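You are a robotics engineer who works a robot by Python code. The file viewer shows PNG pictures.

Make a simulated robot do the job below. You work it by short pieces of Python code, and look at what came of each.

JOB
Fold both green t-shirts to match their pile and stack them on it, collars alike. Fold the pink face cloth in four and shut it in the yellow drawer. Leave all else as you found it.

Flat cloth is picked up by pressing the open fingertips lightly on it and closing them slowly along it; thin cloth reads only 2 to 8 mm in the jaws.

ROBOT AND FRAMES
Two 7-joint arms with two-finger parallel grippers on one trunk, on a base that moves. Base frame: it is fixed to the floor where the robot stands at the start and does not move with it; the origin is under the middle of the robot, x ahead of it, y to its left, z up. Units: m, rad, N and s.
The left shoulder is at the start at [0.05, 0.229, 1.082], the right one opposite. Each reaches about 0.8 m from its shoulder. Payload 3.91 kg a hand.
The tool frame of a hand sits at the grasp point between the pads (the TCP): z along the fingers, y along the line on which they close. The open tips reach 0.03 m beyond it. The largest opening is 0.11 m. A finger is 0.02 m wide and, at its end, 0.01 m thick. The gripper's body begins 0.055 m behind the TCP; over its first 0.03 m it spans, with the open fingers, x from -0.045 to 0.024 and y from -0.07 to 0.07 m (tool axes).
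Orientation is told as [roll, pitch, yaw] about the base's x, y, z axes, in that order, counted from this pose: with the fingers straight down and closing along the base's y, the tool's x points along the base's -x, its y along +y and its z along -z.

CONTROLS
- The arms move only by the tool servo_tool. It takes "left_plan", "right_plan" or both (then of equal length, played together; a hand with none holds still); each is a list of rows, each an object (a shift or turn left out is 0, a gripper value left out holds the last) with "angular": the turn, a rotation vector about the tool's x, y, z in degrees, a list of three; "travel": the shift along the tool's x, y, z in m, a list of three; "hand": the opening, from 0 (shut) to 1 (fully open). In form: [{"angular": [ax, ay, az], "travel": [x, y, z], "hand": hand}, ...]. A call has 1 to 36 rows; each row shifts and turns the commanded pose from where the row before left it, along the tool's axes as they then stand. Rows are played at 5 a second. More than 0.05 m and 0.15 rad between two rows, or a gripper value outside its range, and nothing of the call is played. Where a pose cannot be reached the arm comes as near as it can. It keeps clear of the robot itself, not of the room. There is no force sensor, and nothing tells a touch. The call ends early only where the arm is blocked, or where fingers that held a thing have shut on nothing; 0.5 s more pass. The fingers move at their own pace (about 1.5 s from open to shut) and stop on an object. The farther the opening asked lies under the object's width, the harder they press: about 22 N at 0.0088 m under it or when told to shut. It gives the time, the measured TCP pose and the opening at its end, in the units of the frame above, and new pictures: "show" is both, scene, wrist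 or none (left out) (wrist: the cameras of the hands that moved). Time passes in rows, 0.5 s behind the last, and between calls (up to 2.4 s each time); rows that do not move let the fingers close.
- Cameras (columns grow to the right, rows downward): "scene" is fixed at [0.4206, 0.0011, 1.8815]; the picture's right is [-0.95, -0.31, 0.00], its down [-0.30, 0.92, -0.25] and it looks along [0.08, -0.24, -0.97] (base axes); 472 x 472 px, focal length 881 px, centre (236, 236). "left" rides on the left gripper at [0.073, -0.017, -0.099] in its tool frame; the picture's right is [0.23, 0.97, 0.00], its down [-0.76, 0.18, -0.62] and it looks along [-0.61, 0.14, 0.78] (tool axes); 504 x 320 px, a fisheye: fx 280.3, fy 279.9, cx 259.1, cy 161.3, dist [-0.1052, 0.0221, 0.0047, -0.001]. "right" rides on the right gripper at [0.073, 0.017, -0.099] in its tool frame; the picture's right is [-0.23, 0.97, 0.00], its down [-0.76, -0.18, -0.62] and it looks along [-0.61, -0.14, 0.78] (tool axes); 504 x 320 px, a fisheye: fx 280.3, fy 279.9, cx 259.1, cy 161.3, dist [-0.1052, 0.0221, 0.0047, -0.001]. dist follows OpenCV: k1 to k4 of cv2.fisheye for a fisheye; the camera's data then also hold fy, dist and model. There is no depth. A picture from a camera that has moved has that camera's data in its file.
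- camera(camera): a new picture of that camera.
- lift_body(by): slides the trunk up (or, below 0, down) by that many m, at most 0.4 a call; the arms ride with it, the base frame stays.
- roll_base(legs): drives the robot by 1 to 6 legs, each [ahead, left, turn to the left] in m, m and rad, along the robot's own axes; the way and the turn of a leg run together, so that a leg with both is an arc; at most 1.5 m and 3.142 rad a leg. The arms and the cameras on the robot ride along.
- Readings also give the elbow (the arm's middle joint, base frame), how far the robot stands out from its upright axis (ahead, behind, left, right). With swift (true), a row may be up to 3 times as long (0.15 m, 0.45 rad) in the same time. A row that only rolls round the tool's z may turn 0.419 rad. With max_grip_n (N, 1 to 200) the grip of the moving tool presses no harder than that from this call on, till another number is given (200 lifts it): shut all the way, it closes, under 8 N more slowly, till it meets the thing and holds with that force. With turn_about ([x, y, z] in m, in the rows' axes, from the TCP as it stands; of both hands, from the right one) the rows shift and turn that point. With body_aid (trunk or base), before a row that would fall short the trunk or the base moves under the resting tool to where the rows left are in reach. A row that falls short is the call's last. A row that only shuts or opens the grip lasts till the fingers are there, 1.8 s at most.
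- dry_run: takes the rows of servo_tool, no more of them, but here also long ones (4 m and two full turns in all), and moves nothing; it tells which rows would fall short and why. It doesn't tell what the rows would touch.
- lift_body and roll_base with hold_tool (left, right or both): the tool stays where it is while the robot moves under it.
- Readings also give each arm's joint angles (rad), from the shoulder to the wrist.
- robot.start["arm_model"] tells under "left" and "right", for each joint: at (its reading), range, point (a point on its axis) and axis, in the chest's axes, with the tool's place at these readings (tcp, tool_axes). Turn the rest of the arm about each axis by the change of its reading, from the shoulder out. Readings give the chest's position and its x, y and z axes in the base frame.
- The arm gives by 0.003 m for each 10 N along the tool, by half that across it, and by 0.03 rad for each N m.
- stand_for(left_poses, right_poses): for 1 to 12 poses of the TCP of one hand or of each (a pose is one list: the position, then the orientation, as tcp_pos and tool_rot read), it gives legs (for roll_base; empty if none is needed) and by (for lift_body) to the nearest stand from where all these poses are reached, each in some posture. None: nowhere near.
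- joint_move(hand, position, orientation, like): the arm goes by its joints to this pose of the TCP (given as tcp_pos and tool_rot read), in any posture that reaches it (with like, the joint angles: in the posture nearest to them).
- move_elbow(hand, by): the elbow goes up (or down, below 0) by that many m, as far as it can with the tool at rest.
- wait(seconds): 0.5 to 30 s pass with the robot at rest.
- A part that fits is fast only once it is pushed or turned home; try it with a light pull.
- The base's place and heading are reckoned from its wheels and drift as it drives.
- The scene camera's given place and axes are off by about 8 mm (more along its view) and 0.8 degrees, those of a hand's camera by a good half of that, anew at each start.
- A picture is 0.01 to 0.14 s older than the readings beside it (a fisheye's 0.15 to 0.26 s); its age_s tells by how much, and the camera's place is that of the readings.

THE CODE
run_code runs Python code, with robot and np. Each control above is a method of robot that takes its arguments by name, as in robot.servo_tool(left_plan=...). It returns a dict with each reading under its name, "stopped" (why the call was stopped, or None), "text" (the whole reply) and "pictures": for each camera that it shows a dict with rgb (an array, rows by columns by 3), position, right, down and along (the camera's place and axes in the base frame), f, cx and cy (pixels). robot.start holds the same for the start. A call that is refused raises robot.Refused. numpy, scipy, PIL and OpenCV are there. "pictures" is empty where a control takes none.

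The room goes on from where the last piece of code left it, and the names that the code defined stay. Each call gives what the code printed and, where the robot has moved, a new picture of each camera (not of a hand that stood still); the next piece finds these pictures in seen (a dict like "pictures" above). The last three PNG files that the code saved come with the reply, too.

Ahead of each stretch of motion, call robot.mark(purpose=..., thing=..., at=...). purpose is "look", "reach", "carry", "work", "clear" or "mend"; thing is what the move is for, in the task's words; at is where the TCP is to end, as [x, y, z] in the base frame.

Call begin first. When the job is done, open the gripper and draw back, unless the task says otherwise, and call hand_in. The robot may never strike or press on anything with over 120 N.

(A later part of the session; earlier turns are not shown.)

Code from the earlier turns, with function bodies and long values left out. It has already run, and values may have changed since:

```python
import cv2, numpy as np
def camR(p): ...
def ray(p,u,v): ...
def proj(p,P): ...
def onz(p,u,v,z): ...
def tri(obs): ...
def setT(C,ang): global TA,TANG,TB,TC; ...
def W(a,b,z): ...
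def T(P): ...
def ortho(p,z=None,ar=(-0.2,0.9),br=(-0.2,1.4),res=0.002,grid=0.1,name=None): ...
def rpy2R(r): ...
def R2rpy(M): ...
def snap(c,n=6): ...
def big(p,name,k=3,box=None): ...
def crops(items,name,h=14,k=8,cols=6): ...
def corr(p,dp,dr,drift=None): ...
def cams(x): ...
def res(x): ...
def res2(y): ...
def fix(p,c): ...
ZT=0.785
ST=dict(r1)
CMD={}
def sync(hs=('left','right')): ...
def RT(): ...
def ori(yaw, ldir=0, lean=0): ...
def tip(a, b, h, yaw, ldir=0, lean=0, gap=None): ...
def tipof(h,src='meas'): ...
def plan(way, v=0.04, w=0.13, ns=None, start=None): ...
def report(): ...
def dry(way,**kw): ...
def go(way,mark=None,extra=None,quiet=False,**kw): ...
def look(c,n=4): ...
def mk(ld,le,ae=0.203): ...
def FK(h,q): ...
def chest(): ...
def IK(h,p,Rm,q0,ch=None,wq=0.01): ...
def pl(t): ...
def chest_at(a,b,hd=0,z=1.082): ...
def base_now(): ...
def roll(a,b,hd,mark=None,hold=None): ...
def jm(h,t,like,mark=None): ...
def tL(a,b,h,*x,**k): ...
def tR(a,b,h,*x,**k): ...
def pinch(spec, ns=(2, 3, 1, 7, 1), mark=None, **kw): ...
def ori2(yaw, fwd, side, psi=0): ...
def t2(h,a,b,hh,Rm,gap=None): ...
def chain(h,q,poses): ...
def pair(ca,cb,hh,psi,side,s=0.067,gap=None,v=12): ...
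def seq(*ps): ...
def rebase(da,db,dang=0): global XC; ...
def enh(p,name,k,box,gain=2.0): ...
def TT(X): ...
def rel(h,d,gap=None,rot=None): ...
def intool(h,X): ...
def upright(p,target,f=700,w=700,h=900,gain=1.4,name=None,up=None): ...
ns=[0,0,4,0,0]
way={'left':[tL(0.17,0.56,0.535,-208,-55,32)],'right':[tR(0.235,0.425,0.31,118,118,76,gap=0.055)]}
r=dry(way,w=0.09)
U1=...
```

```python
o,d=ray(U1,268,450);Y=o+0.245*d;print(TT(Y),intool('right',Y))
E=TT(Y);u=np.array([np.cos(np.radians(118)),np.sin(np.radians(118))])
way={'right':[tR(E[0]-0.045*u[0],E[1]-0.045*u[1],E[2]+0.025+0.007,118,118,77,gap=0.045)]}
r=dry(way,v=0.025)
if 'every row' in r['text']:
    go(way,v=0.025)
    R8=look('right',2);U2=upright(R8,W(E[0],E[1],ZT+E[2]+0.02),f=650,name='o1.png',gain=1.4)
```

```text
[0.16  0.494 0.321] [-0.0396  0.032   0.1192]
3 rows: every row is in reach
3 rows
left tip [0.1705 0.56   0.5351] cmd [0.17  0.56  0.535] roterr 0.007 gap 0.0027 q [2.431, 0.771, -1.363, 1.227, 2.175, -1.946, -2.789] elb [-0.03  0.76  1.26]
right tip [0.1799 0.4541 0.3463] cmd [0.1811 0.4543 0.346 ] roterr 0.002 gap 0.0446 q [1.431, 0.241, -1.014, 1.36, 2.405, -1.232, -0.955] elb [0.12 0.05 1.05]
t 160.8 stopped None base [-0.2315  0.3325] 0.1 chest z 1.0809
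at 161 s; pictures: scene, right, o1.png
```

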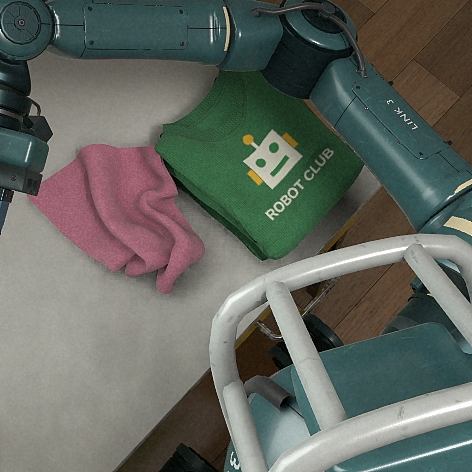

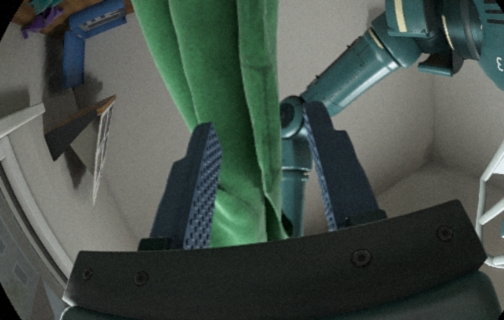

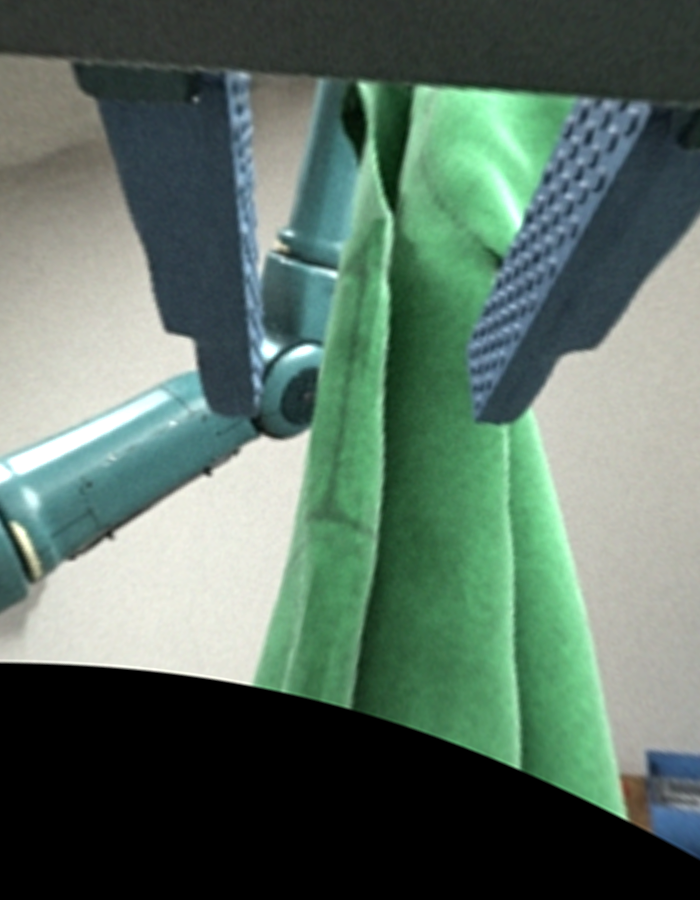

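```python
for n,ob in {'seam':[(U1,266,449),(U2,332,518)],'neckbase':[(U1,300,205),(U2,375,230)],'neck':[(U1,316,170),(U2,392,212)],'collarTop':[(U1,297,140),(U2,352,145)]}.items():
    Y,e=tri(ob);print(n,TT(Y),e,intool('right',Y))
```

```text
seam [0.15  0.506 0.324] [0.0016, 0.0016] [0.0083 0.0018 0.0937]
neckbase [0.167 0.499 0.415] [0.0021, 0.0021] [-0.0773 -0.0099  0.0585]
neck [0.179 0.486 0.415] [0.0055, 0.0055] [-0.0728 -0.0144  0.042 ]
collarTop [0.142 0.54  0.482] [0.0017, 0.0017] [-0.1531 -0.0071  0.0906]
at 161 s; pictures: none, as the robot has not moved
```

```python
way={'right':[rel('right',[-0.009,0.003,0.088])]}
r=dry(way,v=0.02)
if 'every row' in r['text']:
    go(way,v=0.02)
    R8=look('right',2);U3=upright(R8,W(0.14,0.53,ZT+0.33),f=600,name='o1.png',gain=1.4)
```

```text
5 rows: every row is in reach
5 rows
left tip [0.1706 0.5602 0.5351] cmd [0.17  0.56  0.535] roterr 0.006 gap 0.0027 q [2.431, 0.775, -1.363, 1.23, 2.175, -1.944, -2.787] elb [-0.03  0.76  1.26]
right tip [0.1367 0.5302 0.3356] cmd [0.1373 0.5304 0.335 ] roterr 0.002 gap 0.0446 q [1.428, 0.101, -1.08, 1.414, 2.318, -1.052, -0.885] elb [0.13 0.09 1.05]
t 162.3 stopped None base [-0.2315  0.3325] 0.1 chest z 1.0816
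at 162 s; pictures: scene, right, o1.png
```

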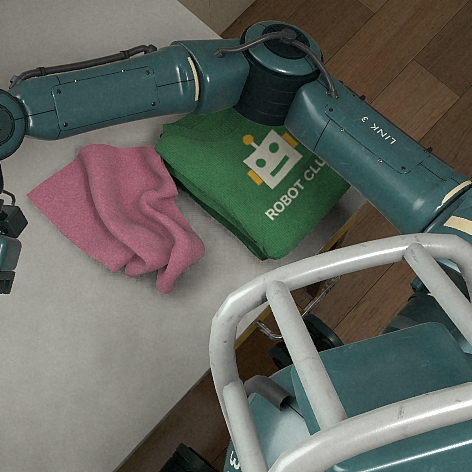

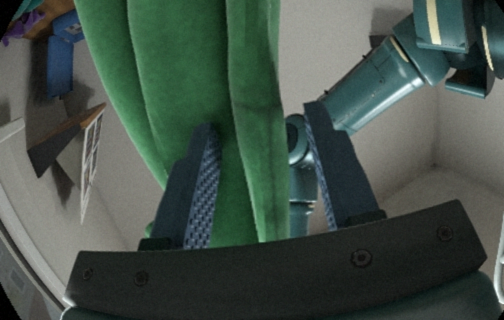

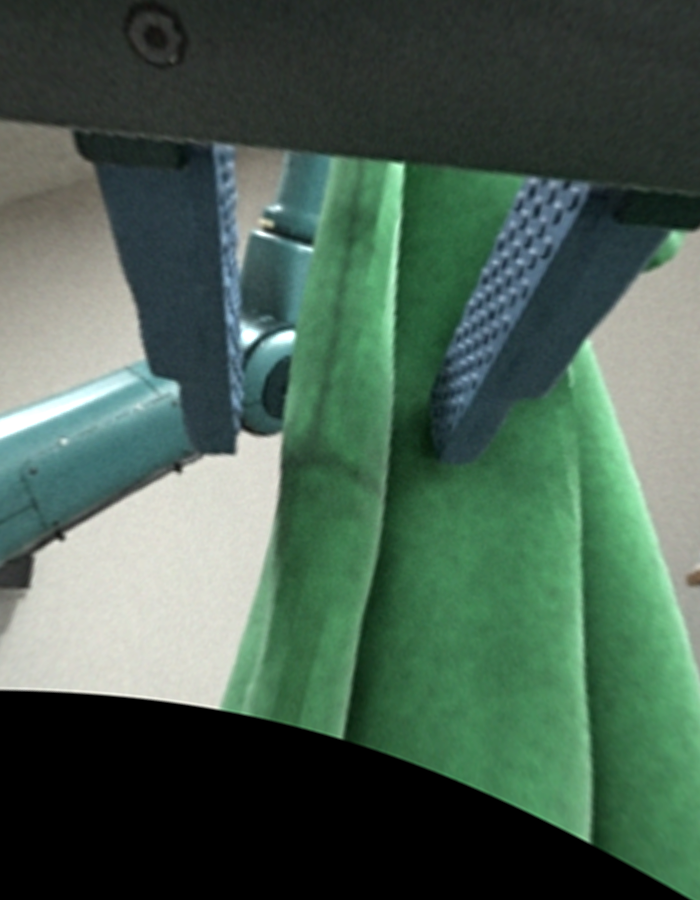

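```python
Y,e=tri([(U2,332,518),(U3,316,458)]);print(TT(Y),e,intool('right',Y))
t=rel('right',[-0.003,0,-0.006])
go({'right':[(t[0],t[1],0.3),(t[0],t[1],0),(None,None,0)]},ns=[2,3,1])
R8=look('right',2);U3=upright(R8,W(0.14,0.53,ZT+0.33),f=600,name='o1.png',gain=1.4)
```

```text
[0.14  0.518 0.324] [0.0035, 0.0035] [0.0137 0.0029 0.02  ]
6 rows
left tip [0.1704 0.5601 0.5354] cmd [0.17  0.56  0.535] roterr 0.007 gap 0.0027 q [2.431, 0.773, -1.363, 1.23, 2.175, -1.944, -2.789] elb [-0.03  0.76  1.26]
right tip [0.1387 0.5256 0.3402] cmd [0.1397 0.5258 0.3392] roterr 0.003 gap 0.0027 q [1.435, 0.108, -1.072, 1.41, 2.321, -1.066, -0.88] elb [0.13 0.09 1.05]
t 171.7 stopped None base [-0.2315  0.3325] 0.1 chest z 1.0816
at 172 s; pictures: scene, right, o1.png
```

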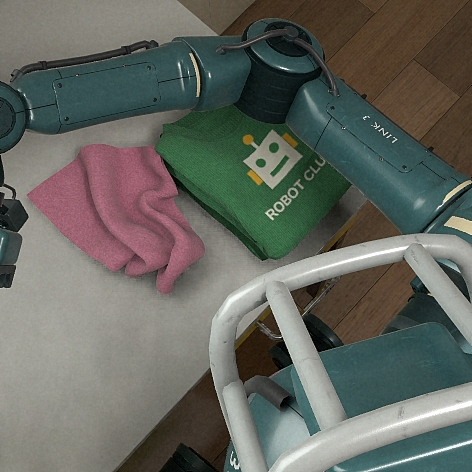

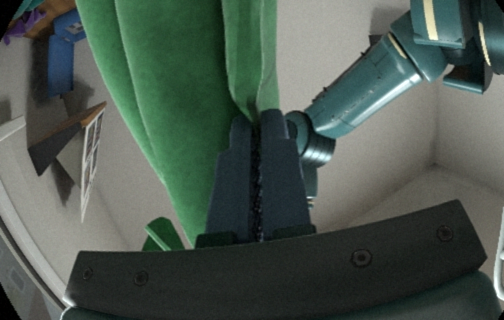

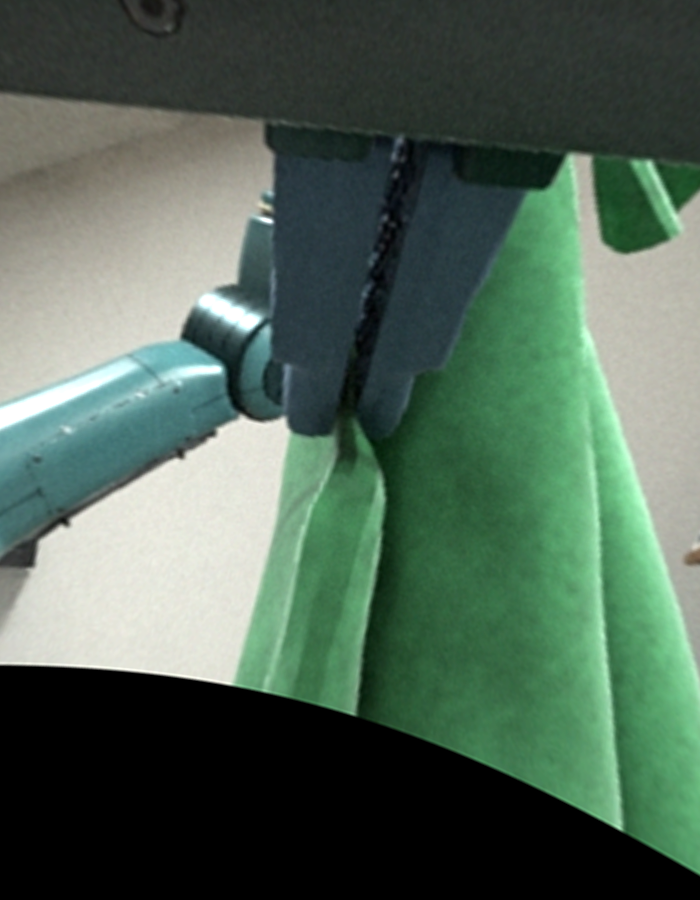

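```python
def hold(cb,hh,sideL,sideR,aL=0.378,aR=0.145,fL=30,fR=18,gap=None):
    return {'left':t2('left',aL,cb,hh,ori2(-180,fL,sideL),gap),'right':t2('right',aR,cb,hh,ori2(0,fR,sideR),gap)}
qL=np.array(ST['left_joint angles']);qR=np.array(ST['right_joint angles'])
for base in [(-0.19,0.66,-10),(-0.19,0.68,-5),(-0.19,0.70,-15)]:
    ch=chest_at(*base);print(base)
    ps=[(hold(0.46,0.47,-15,0),None),(hold(0.46,0.47,-25,0),ch),(hold(0.40,0.42,-35,0),ch),(hold(0.6,0.22,-30,-10),ch),(hold(0.78,0.02,-35,-10),ch)]
    for h,q in (('left',qL),('right',qR)): chain(h,q,[(p[h],c) for p,c in ps])
```

```text
(-0.19, 0.66, -10)
left [ 2.25  0.3  -1.6   0.8   1.86 -1.57 -2.5 ] 0.0 0.0
left [ 2.26 -0.28 -1.59  0.36  1.86 -1.46 -2.13] 0.0 0.0
left [ 2.16 -0.21 -1.61  0.65  1.82 -1.18 -1.86] 0.0 0.0
left [ 1.99  0.56 -1.83  1.76  1.43 -0.91 -1.5 ] 0.0 0.0
left [ 1.63  1.08 -2.05  1.9   1.07 -0.42 -1.67] 0.0 0.0
right [ 2.54 -0.28 -1.58  0.79  2.17 -1.87  1.15] 0.0 0.0
right [ 2.52  0.6  -1.52  1.59  2.16 -1.9   0.95] 0.0 0.0
right [ 2.46  0.82 -1.55  1.78  2.09 -1.86  0.89] 0.0 0.0
right [ 2.23  0.19 -1.7   2.04  1.85 -1.48  1.57] 0.0 0.0
right [ 1.29 -0.4  -1.65  1.5   1.02 -1.8   1.67] 0.0001 0.0
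(-0.19, 0.68, -5)
left [ 2.25  0.3  -1.6   0.8   1.86 -1.57 -2.5 ] 0.0 0.0
left [ 2.26 -0.4  -1.57  0.28  1.88 -1.37 -2.15] 0.0131 0.061
left [ 2.15 -0.4  -1.57  0.44  1.85 -1.14 -1.96] 0.0089 0.039
left [ 1.99  0.37 -1.83  1.62  1.48 -0.87 -1.54] 0.0 0.0
left [ 1.61  0.89 -2.01  1.82  1.07 -0.43 -1.63] 0.0 0.0
right [ 2.54 -0.28 -1.58  0.79  2.17 -1.87  1.15] 0.0 0.0
right [ 2.56  0.73 -1.54  1.65  2.16 -1.96  0.97] 0.0 0.0
right [ 2.51  0.96 -1.57  1.82  2.09 -1.94  0.89] 0.0 0.0
right [ 2.23  0.34 -1.71  2.15  1.85 -1.52  1.62] 0.0 0.0
right [ 1.83 -0.38 -1.98  1.64  1.54 -1.31  1.9 ] 0.0 0.0
(-0.19, 0.7, -15)
left [ 2.25  0.3  -1.6   0.8   1.86 -1.57 -2.5 ] 0.0 0.0
left [ 2.25 -0.38 -1.62  0.13  1.84 -1.48 -2.18] 0.0016 0.008
left [ 2.15 -0.26 -1.63  0.52  1.8  -1.2  -1.86] 0.0 0.0
left [ 2.    0.56 -1.84  1.76  1.39 -0.95 -1.4 ] 0.0 0.0
left [ 1.61  1.12 -2.02  1.97  0.87 -0.49 -1.44] 0.0 0.0
right [ 2.54 -0.28 -1.58  0.79  2.17 -1.87  1.15] 0.0 0.0
right [ 2.48  0.61 -1.52  1.53  2.13 -1.9   0.81] 0.0 0.0
right [ 2.41  0.81 -1.56  1.7   2.05 -1.85  0.73] 0.0 0.0
right [ 2.2   0.25 -1.69  2.06  1.81 -1.48  1.47] 0.0 0.0
right [ 1.6  -0.4  -1.83  1.6   1.31 -1.52  1.75] 0.0 0.0
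at 172 s; pictures: none, as the robot has not moved
```

```python
f=hold(0.46,0.455,-20,0,aL=0.376,aR=0.147)
way={'left':[tL(0.265,0.53,0.50,-195,-42,33),f['left']],'right':[tR(0.115,0.50,0.405,62,72,45),f['right']]}
r=dry(way,w=0.12)
if 'every row' in r['text']:
    go(way,w=0.12,mark=('work','spread the green t-shirt by its shoulders'))
    for i in range(2): R8=look('right',1)
    L8=look('left',1);enh(L8,'o1.png',2,(0,0,504,260),1.2);enh(R8,'o2.png',2,(0,0,504,260),1.3)
```

```text
19 rows: every row is in reach
19 rows
left tip [0.3765 0.4596 0.4546] cmd [0.376 0.46  0.455] roterr 0.003 gap 0.0027 q [2.213, 0.396, -1.569, 0.942, 1.873, -1.492, -2.412] elb [0.05 0.66 1.26]
right tip [0.1463 0.4601 0.4478] cmd [0.147 0.46  0.448] roterr 0.005 gap 0.0027 q [2.527, -0.25, -1.597, 0.867, 2.18, -1.824, 1.189] elb [-0.01  0.2   1.32]
t 176.3 stopped None base [-0.2315  0.3325] 0.1 chest z 1.0823
at 176 s; pictures: scene, right, left, o1.png, o2.png
```

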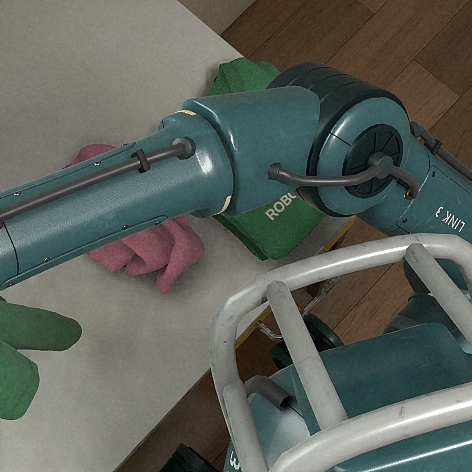

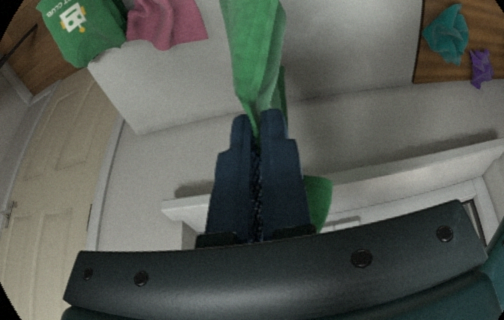

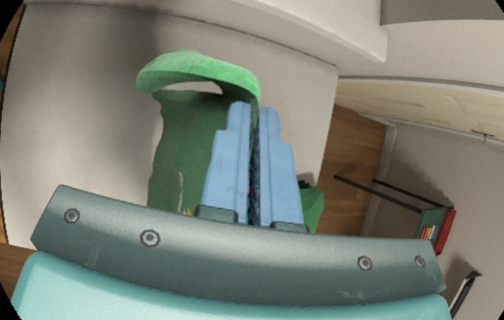

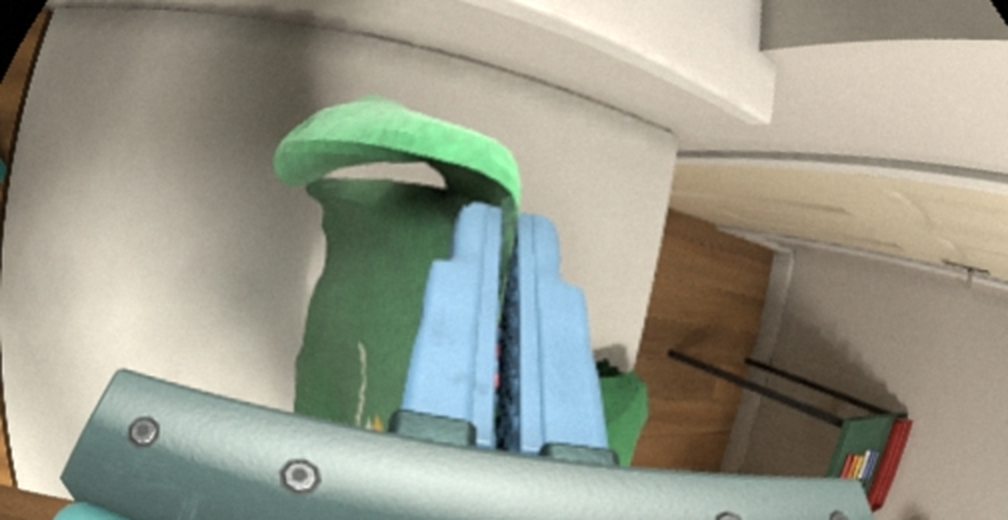

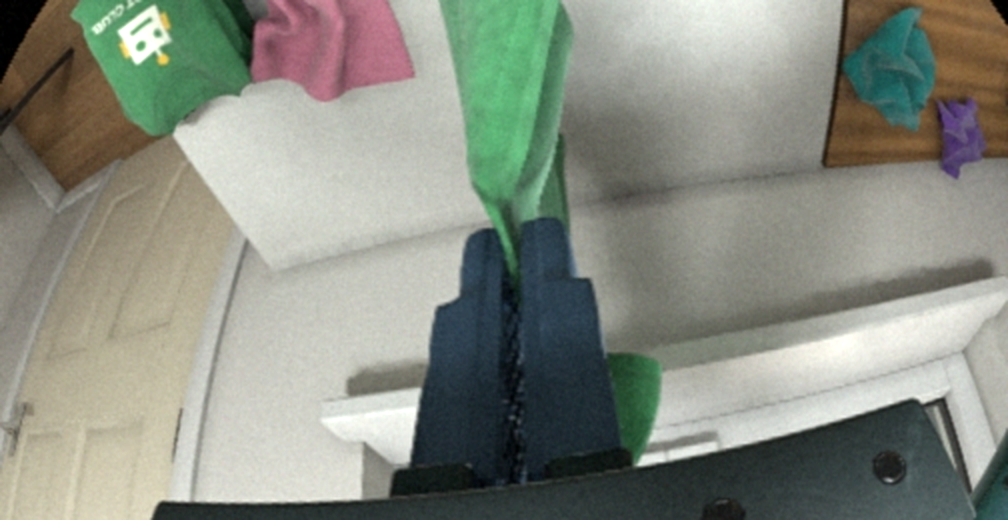

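```python
roll(-0.19,0.655,-10,mark=('carry','green t-shirt to the free half of the table',CMD['left'][0]),hold='both')
L8=look('left',2);R8=look('right',2);S8=look('scene',2);enh(L8,'o1.png',2,(0,0,504,260),1.2);enh(S8,'o2.png',2,(0,150,300,472),1.4)
ortho(R8,z=ZT+0.002,ar=(0.1,0.65),br=(0.1,0.95),res=0.001,grid=0.05,name='o3.png')
```

```text
time: 185.8
left_tcp_pos: [0.9007, -0.1318, 1.2643]
left_tool_rot: [0.4, 0.489, 2.915]
left_finger_gap: 0.0027
left_joint angles: [2.243, -0.11, -1.567, 0.628, 1.789, -1.489, -2.089]
left_elbow: [0.7851, 0.216, 1.2721]
right_tcp_pos: [0.6936, -0.0479, 1.2619]
right_tool_rot: [0.004, -0.311, -0.426]
right_finger_gap: 0.0027
right_joint angles: [2.515, 0.504, -1.538, 1.592, 2.175, -1.833, 1.052]
right_elbow: [0.4309, -0.1941, 1.3098]
trunk travel left (down, up): [-0.302, 0.201]
robot x, y, heading: [0.4505, 0.2283, -0.578]
stands out: [0.6, 0.3, 0.3, 0.42]
chest position: [0.4471, 0.2259, 1.0818]
chest axes: [[0.8397, -0.5431, 0.0], [0.5431, 0.8397, 0.0], [0.0, 0.0, 1.0]]
stopped in leg 1: the robot was blocked (the scanner: something stands in the base's way); the commanded pose is now the measured one
left tip [0.3773 0.466  0.4549] cmd [0.3773 0.466  0.4549] roterr 0.000 gap 0.0027 q [2.243, -0.11, -1.567, 0.628, 1.789, -1.489, -2.089] elb [0.11 0.74 1.27]
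right tip [0.1482 0.4635 0.4483] cmd [0.1482 0.4635 0.4483] roterr 0.000 gap 0.0027 q [2.515, 0.504, -1.538, 1.592, 2.175, -1.833, 1.052] elb [-0.04  0.22  1.31]
t 185.8 stopped stopped in leg 1: the robot was blocked (the scanner: something stands in the base's way); the commanded pose is now the measured one base [-0.198   0.6109] -8.1 chest z 1.0818
at 186 s; pictures: scene, right, left, o1.png, o2.png, o3.png
```

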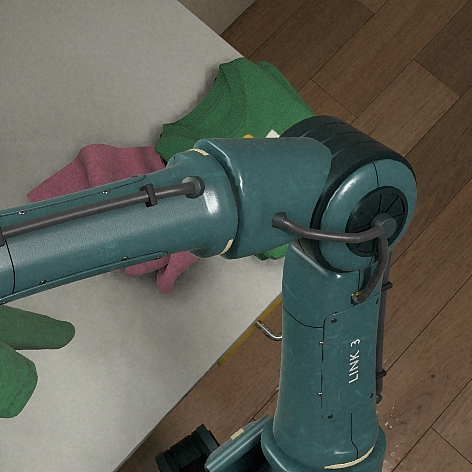

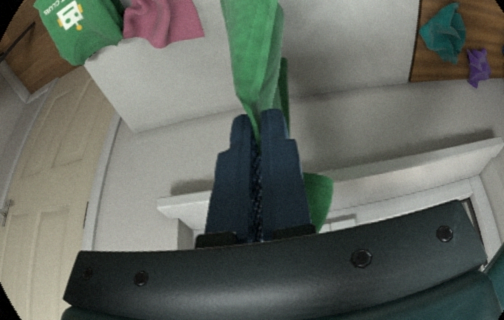

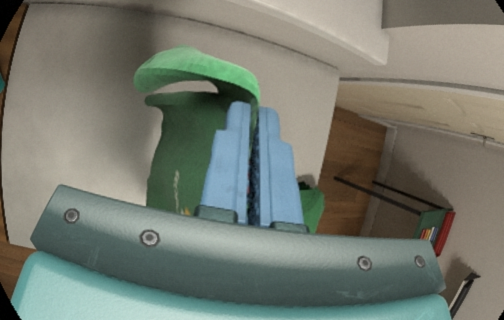

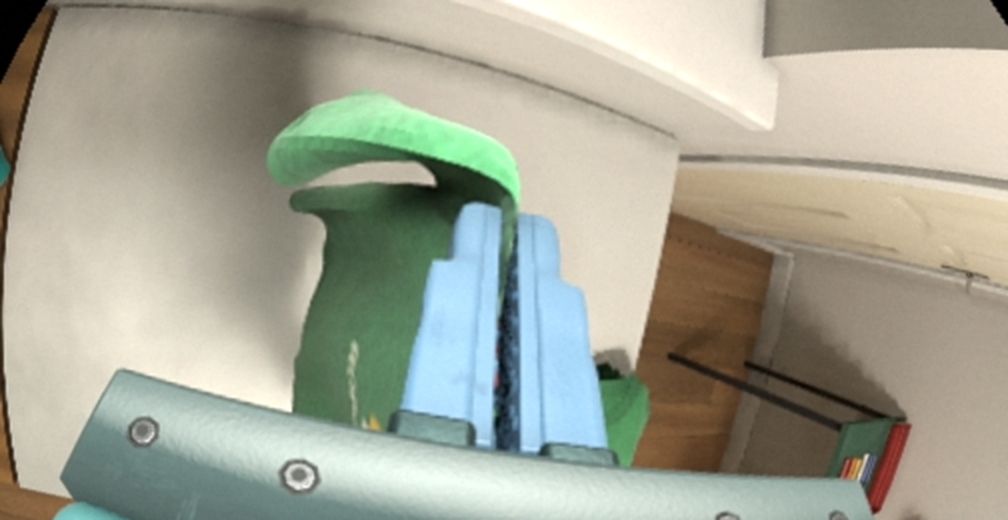

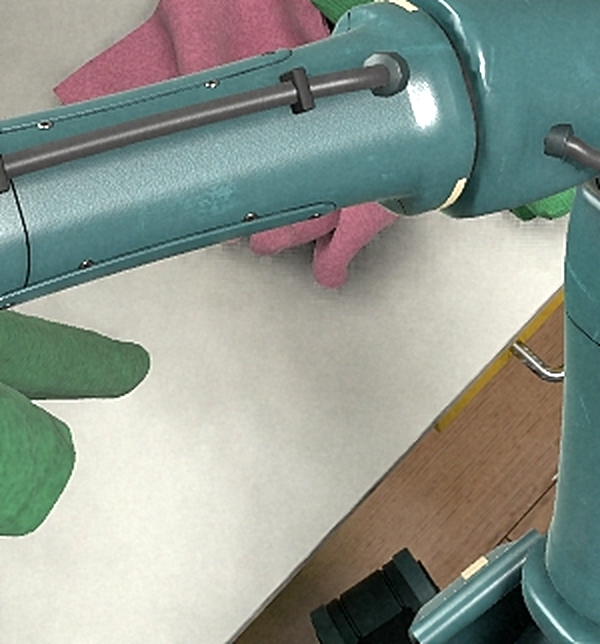

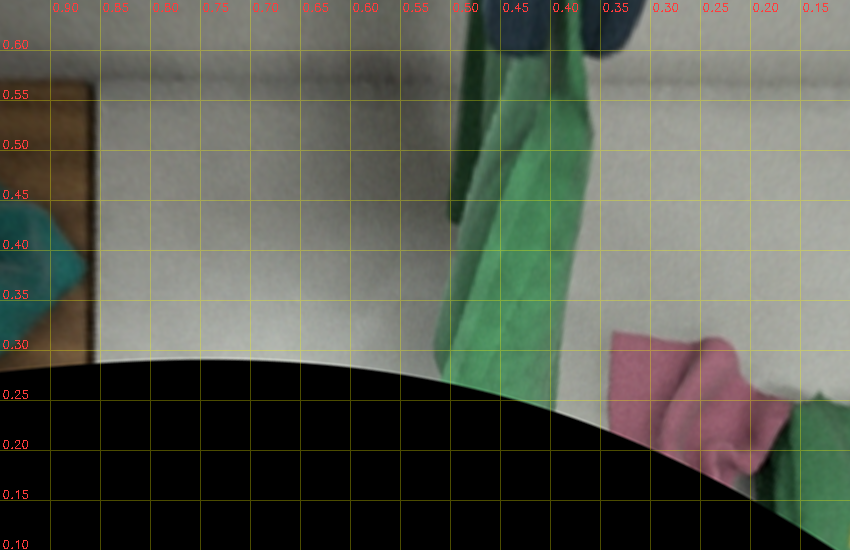

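```python
def hold2(cb,hh,sideL,sideR,yL=-180,yR=0,aL=0.378,aR=0.145,fL=30,fR=18,gap=None,dbL=0):
    return {'left':t2('left',aL,cb+dbL,hh,ori2(yL,fL,sideL),gap),'right':t2('right',aR,cb,hh,ori2(yR,fR,sideR),gap)}
way=seq(hold2(0.38,0.405,-28,0,-190),hold2(0.42,0.36,-20,0,-200),hold2(0.51,0.30,-10,0,-210),hold2(0.615,0.22,0,0,-215))
wayf=seq(hold2(0.72,0.105,-10,-3,-205),hold2(0.775,0.025,-30,0,-185,fR=25))
ns=[4,3,4,4]
r=dry({h:way[h]+wayf[h] for h in way},ns=ns+[5,4])
if 'every row' in r['text']:
    go(way,ns=ns,mark=('work','lay the green t-shirt flat, face down'))
    L8=look('left',2);R8=look('right',2);S8=look('scene',2);enh(L8,'o1.png',2,(0,0,504,260),1.2);enh(R8,'o2.png',2,(0,0,504,260),1.2);ortho(S8,z=ZT,ar=(0.0,0.35),br=(0.28,0.68),res=0.0005,grid=0.025,name='o3.png')
```

```text
25 rows: every row is in reach
15 rows
left tip [0.3779 0.615  0.2202] cmd [0.378 0.615 0.22 ] roterr 0.005 gap 0.0027 q [2.065, 0.396, -1.874, 1.587, 1.518, -1.323, -2.426] elb [0.15 0.89 1.22]
right tip [0.145  0.615  0.2128] cmd [0.145 0.615 0.213] roterr 0.004 gap 0.0027 q [2.255, 0.117, -1.717, 1.948, 1.876, -1.311, 1.641] elb [0.06 0.32 1.28]
t 189.3 stopped None base [-0.198   0.6109] -8.1 chest z 1.0825
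at 189 s; pictures: scene, right, left, o1.png, o2.png, o3.png
```

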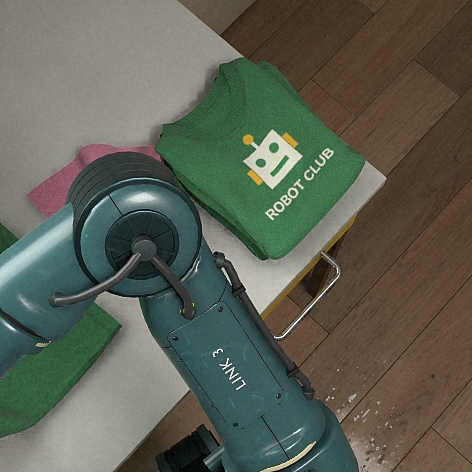

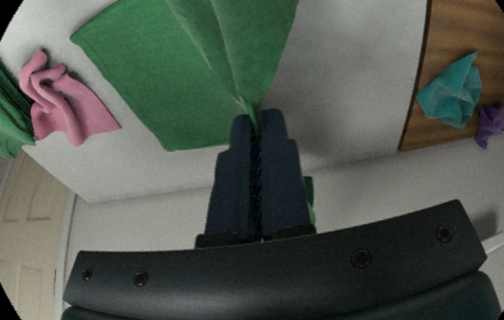

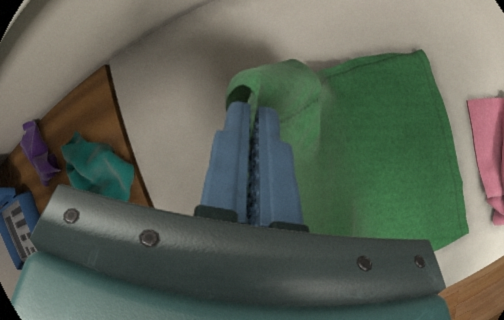

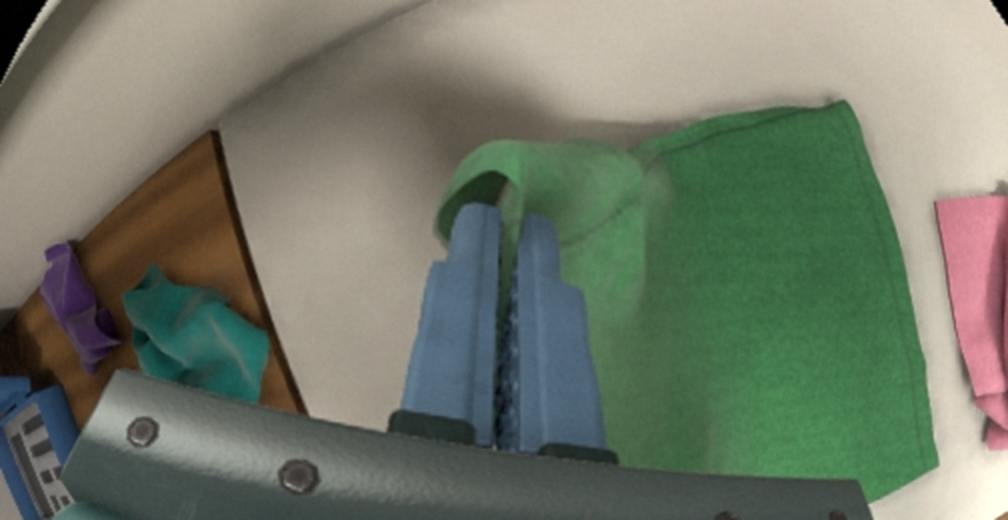

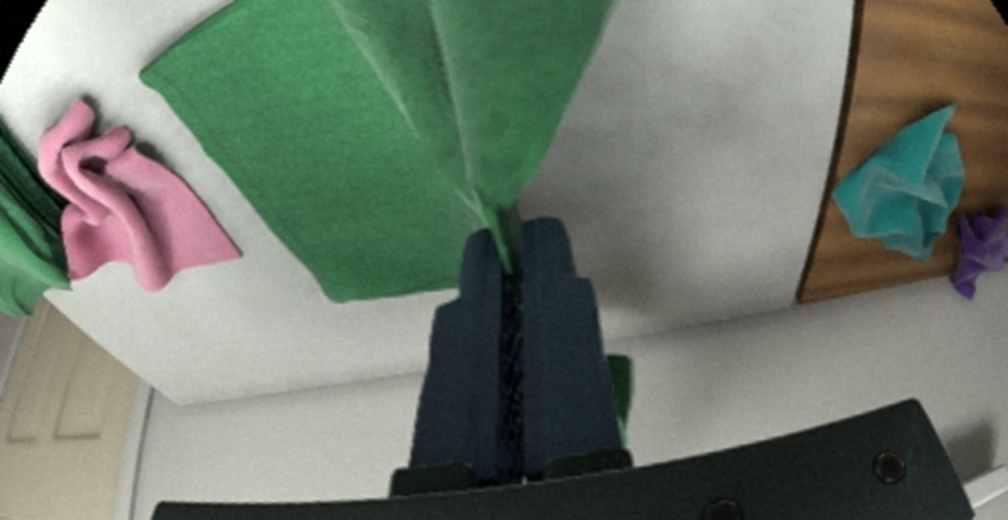

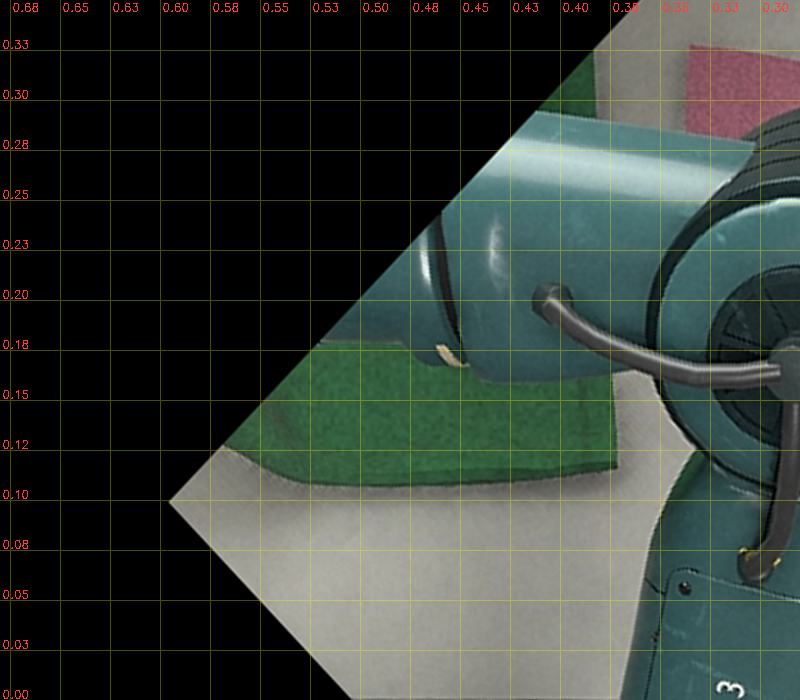

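```python
way=seq(hold2(0.655,0.178,-5,0,-200,0,0.390,0.155,15,24),hold2(0.69,0.128,-10,-3,-190,0,0.358,0.188,6,30),hold2(0.725,0.075,-15,-5,-183,0,0.328,0.218,0,35),hold2(0.742,0.035,-22,-6,-180,0,0.326,0.221,0,35))
wayf=seq(hold2(0.758,0.018,-25,-4,-180,0,0.355,0.19,8,30),hold2(0.775,0.015,-30,0,-180,0,0.388,0.157,15,25))
ns=[3,3,3,3]
r=dry({h:way[h]+wayf[h] for h in way},ns=ns+[4,4])
if 'every row' in r['text']:
    go(way,ns=ns)
    L8=look('left',2);R8=look('right',2);enh(L8,'o1.png',2,(0,0,504,260),1.3);enh(R8,'o2.png',2,(0,0,504,260),1.3)
```

```text
21 rows: every row is in reach
13 rows
left tip [0.3259 0.7416 0.036 ] cmd [0.326 0.742 0.035] roterr 0.004 gap 0.0027 q [1.649, 0.908, -1.857, 1.625, 1.895, -1.07, -2.398] elb [0.12 1.03 1.09]
right tip [0.2208 0.7421 0.0287] cmd [0.221 0.742 0.028] roterr 0.002 gap 0.0027 q [1.611, -0.41, -1.883, 1.445, 1.056, -1.464, 1.798] elb [0.11 0.48 1.09]
t 195.6 stopped None base [-0.198   0.6109] -8.1 chest z 1.0806
at 196 s; pictures: scene, right, left, o1.png, o2.png
```

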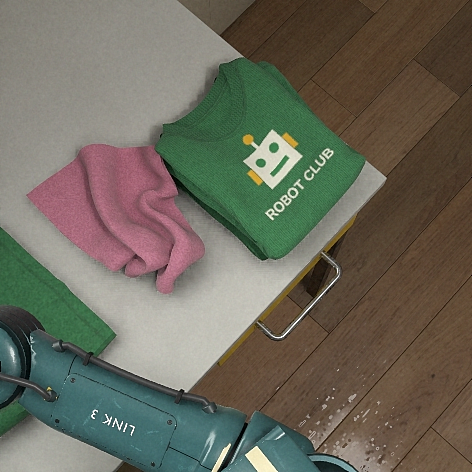

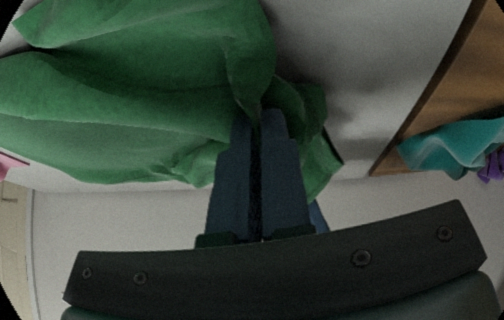

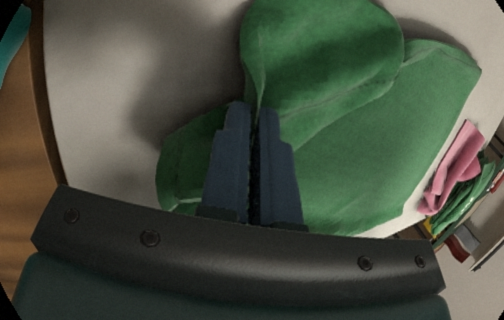

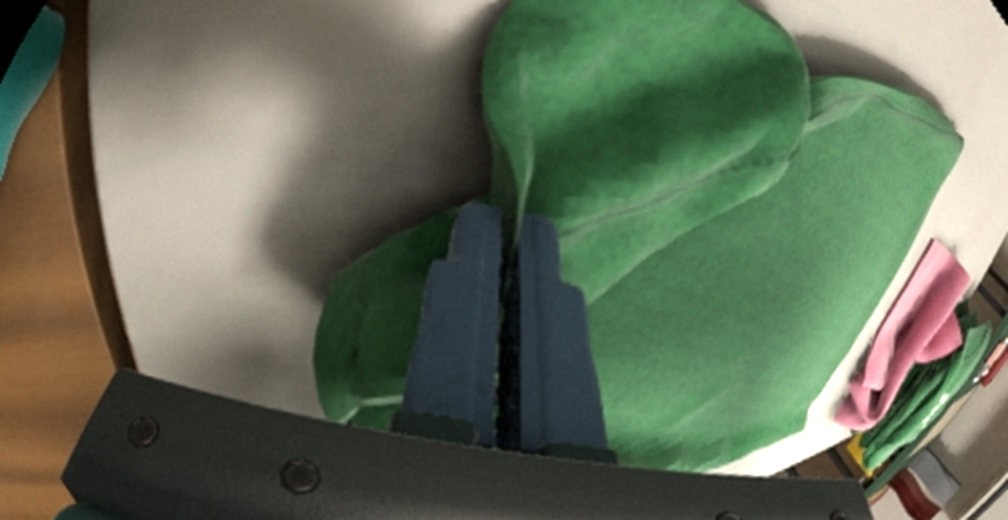

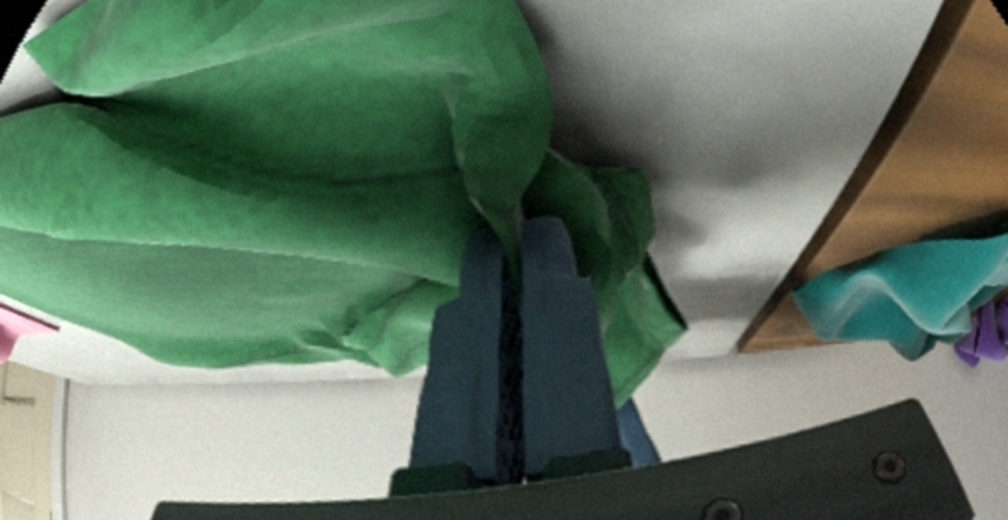

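```python
ortho(L8,z=ZT+0.015,ar=(0.1,0.55),br=(0.35,0.88),res=0.0007,grid=0.05,name='o1.png')
ortho(R8,z=ZT+0.015,ar=(0.0,0.45),br=(0.35,0.88),res=0.0007,grid=0.05,name='o2.png')
```

```text
at 196 s; pictures: o1.png, o2.png
```

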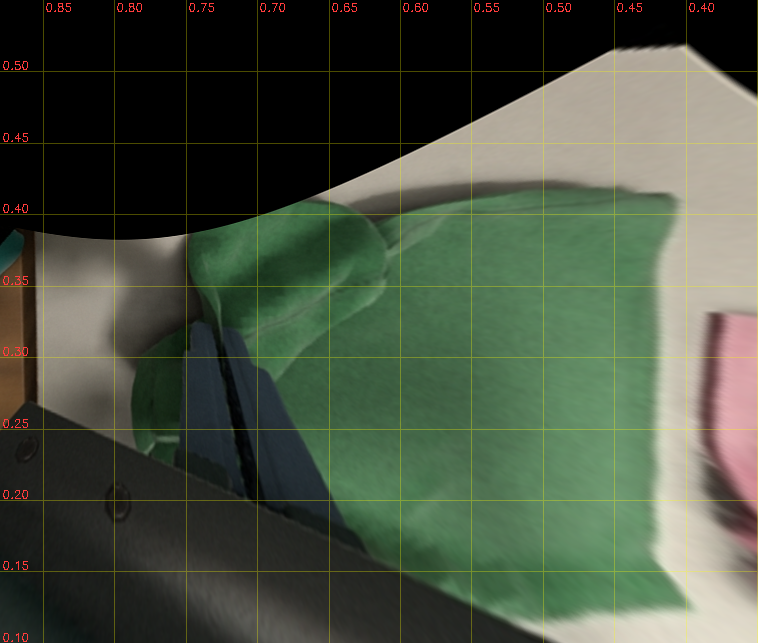

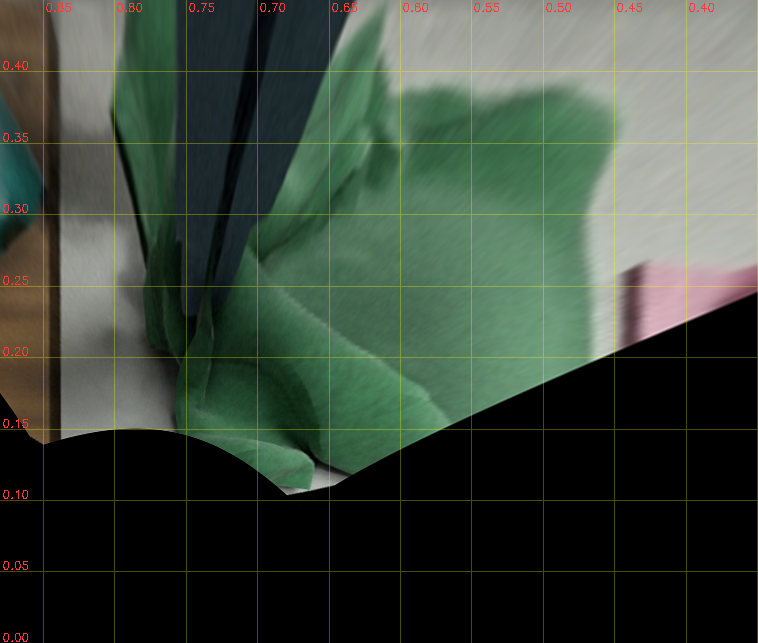

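```python
wayf=seq(hold2(0.766,0.016,-25,-2,-180,0,0.352,0.19,8,30,dbL=-0.01),hold2(0.792,0.014,-32,3,-180,0,0.385,0.152,15,27,dbL=-0.02))
r=dry(wayf,ns=[4,5])
if 'every row' in r['text']:
    go(wayf,ns=[4,5])
    L8=look('left',2);R8=look('right',2);enh(L8,'o1.png',2,(0,0,504,260),1.3);enh(R8,'o2.png',2,(0,0,504,260),1.3)
```

```text
9 rows: right hand would fall short: row 8, 9 (row 8: joint 2 at its end (1 is at the shoulder); short by 0.009 m and 0.017 rad; no clear posture reaches the last pose from here; it does with the base 0.0 m ahead and 0.1 to the left; it does with the tool turned by [0.227, 0.087, 0.087] rad about the base axes; with body_aid the robot looks for a place from which the rows are in reach)
at 196 s; pictures: scene
```

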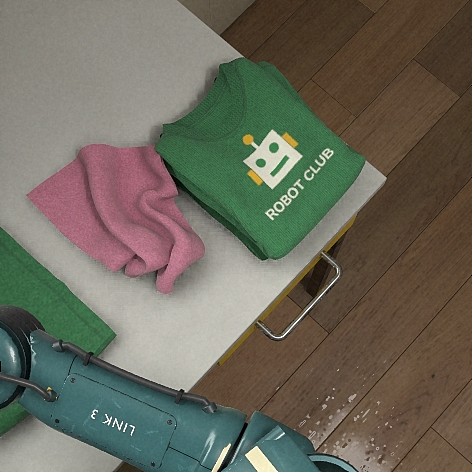

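```python
for fR,sR in [(15,3),(15,7),(20,10)]:
    wayf=seq(hold2(0.766,0.016,-25,0,-180,0,0.352,0.19,8,28,dbL=-0.01),hold2(0.792,0.014,-32,sR,-180,0,0.385,0.152,12,fR,dbL=-0.02))
    r=dry(wayf,ns=[4,5])
    if 'every row' in r['text']:
        go(wayf,ns=[4,5])
        L8=look('left',2);R8=look('right',2);enh(L8,'o1.png',2,(0,0,504,260),1.3);enh(R8,'o2.png',2,(0,0,504,260),1.3);break
```

```text
9 rows: right hand would fall short: row 9 (row 9: joint 2 at its end (1 is at the shoulder); short by 0.004 m and 0.017 rad; no clear posture reaches the last pose from here; it does with the base 0.071 m ahead and 0.071 to the left; it does with the tool turned by [0.244, 0.087, 0.052] rad about the base axes; with body_aid the robot looks for a place from which the rows are in reach)
9 rows: every row is in reach
9 rows
left tip [0.3845 0.7722 0.0149] cmd [0.385 0.772 0.014] roterr 0.004 gap 0.0027 q [1.501, 0.99, -1.785, 1.508, 1.943, -0.812, -2.62] elb [0.1  1.05 1.06]
right tip [0.1521 0.7916 0.0082] cmd [0.152 0.792 0.007] roterr 0.004 gap 0.0027 q [1.45, -0.38, -1.733, 1.433, 1.197, -1.356, 1.752] elb [0.11 0.47 1.04]
t 198.0 stopped None base [-0.198   0.6109] -8.1 chest z 1.0821
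at 198 s; pictures: scene, right, left, o1.png, o2.png
```

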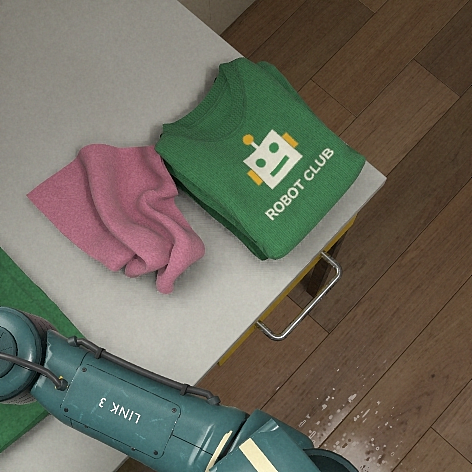

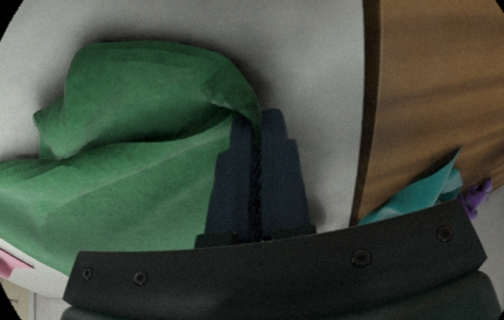

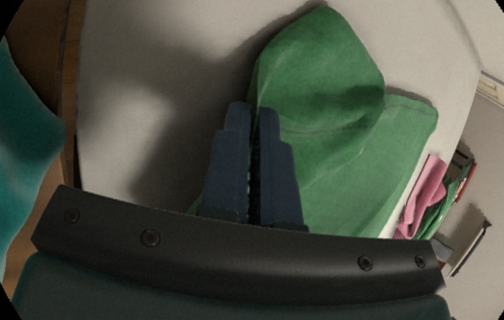

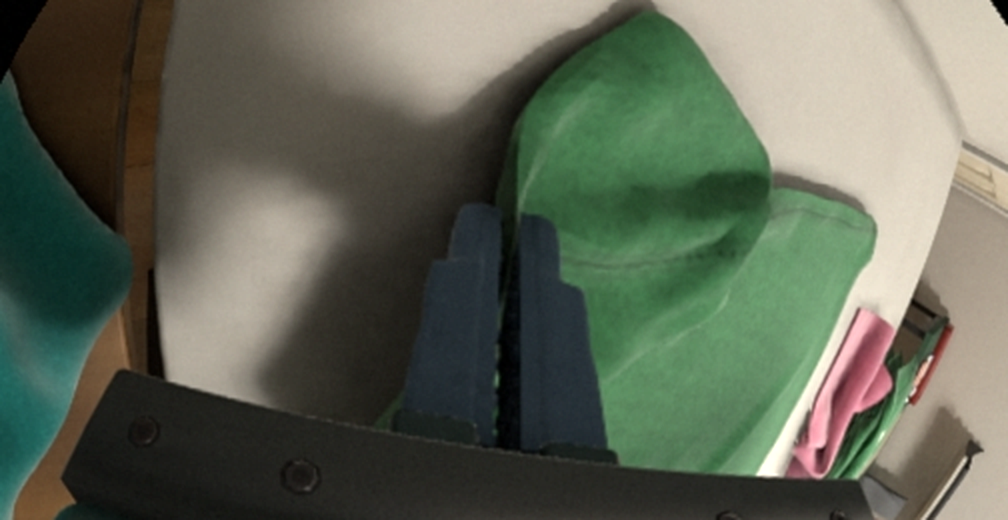

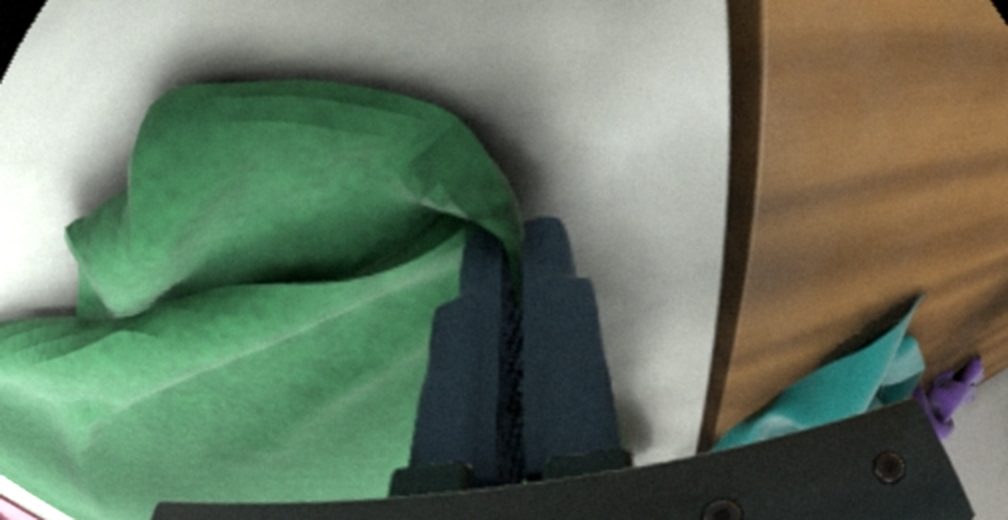

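```python
w1=hold2(0.812,0.018,-15,14,-180,0,0.385,0.152,12,15,dbL=-0.018,gap=0.045)
w2=hold2(0.822,0.05,-5,20,-175,0,0.385,0.152,12,15,dbL=-0.012,gap=0.045)
way=seq(w1,w2,{'left':tL(0.30,0.78,0.13,-130,0,5),'right':tR(0.16,0.60,0.15,45,60,15)},{'left':tL(0.20,0.76,0.17,-90,0,0,gap=0.07),'right':tR(0.18,0.40,0.16,90,0,0,gap=0.07)})
ns=[5,2,0,0]
r=dry(way,ns=ns)
if 'every row' in r['text']:
    go({h:way[h][:2] for h in way},ns=ns[:2],mark=('clear','shoulders of the green t-shirt'),quiet=True)
    go({h:way[h][2:] for h in way},mark=('reach','near sleeve and hem corner of the second green t-shirt'))
    L9=look('left',4);R9=look('right',4)
    ortho(L9,z=ZT+0.004,ar=(-0.03,0.55),br=(0.33,0.9),res=0.0007,grid=0.05,name='o1.png')
    ortho(R9,z=ZT+0.004,ar=(-0.03,0.55),br=(0.33,0.9),res=0.0007,grid=0.05,name='o2.png')
```

```text
21 rows: every row is in reach
14 rows
left tip [0.1993 0.7597 0.1706] cmd [0.2  0.76 0.17] roterr 0.005 gap 0.0699 q [2.145, 0.922, -1.918, 2.098, 1.925, -1.515, -0.325] elb [0.08 1.04 1.19]
right tip [0.1805 0.3997 0.1538] cmd [0.18  0.4   0.153] roterr 0.008 gap 0.0694 q [1.669, 0.75, -1.436, 1.965, 1.721, -1.728, -0.483] elb [0.03 0.15 1.11]
t 203.8 stopped None base [-0.198   0.6109] -8.1 chest z 1.0826
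at 204 s; pictures: scene, right, left, o1.png, o2.png
```

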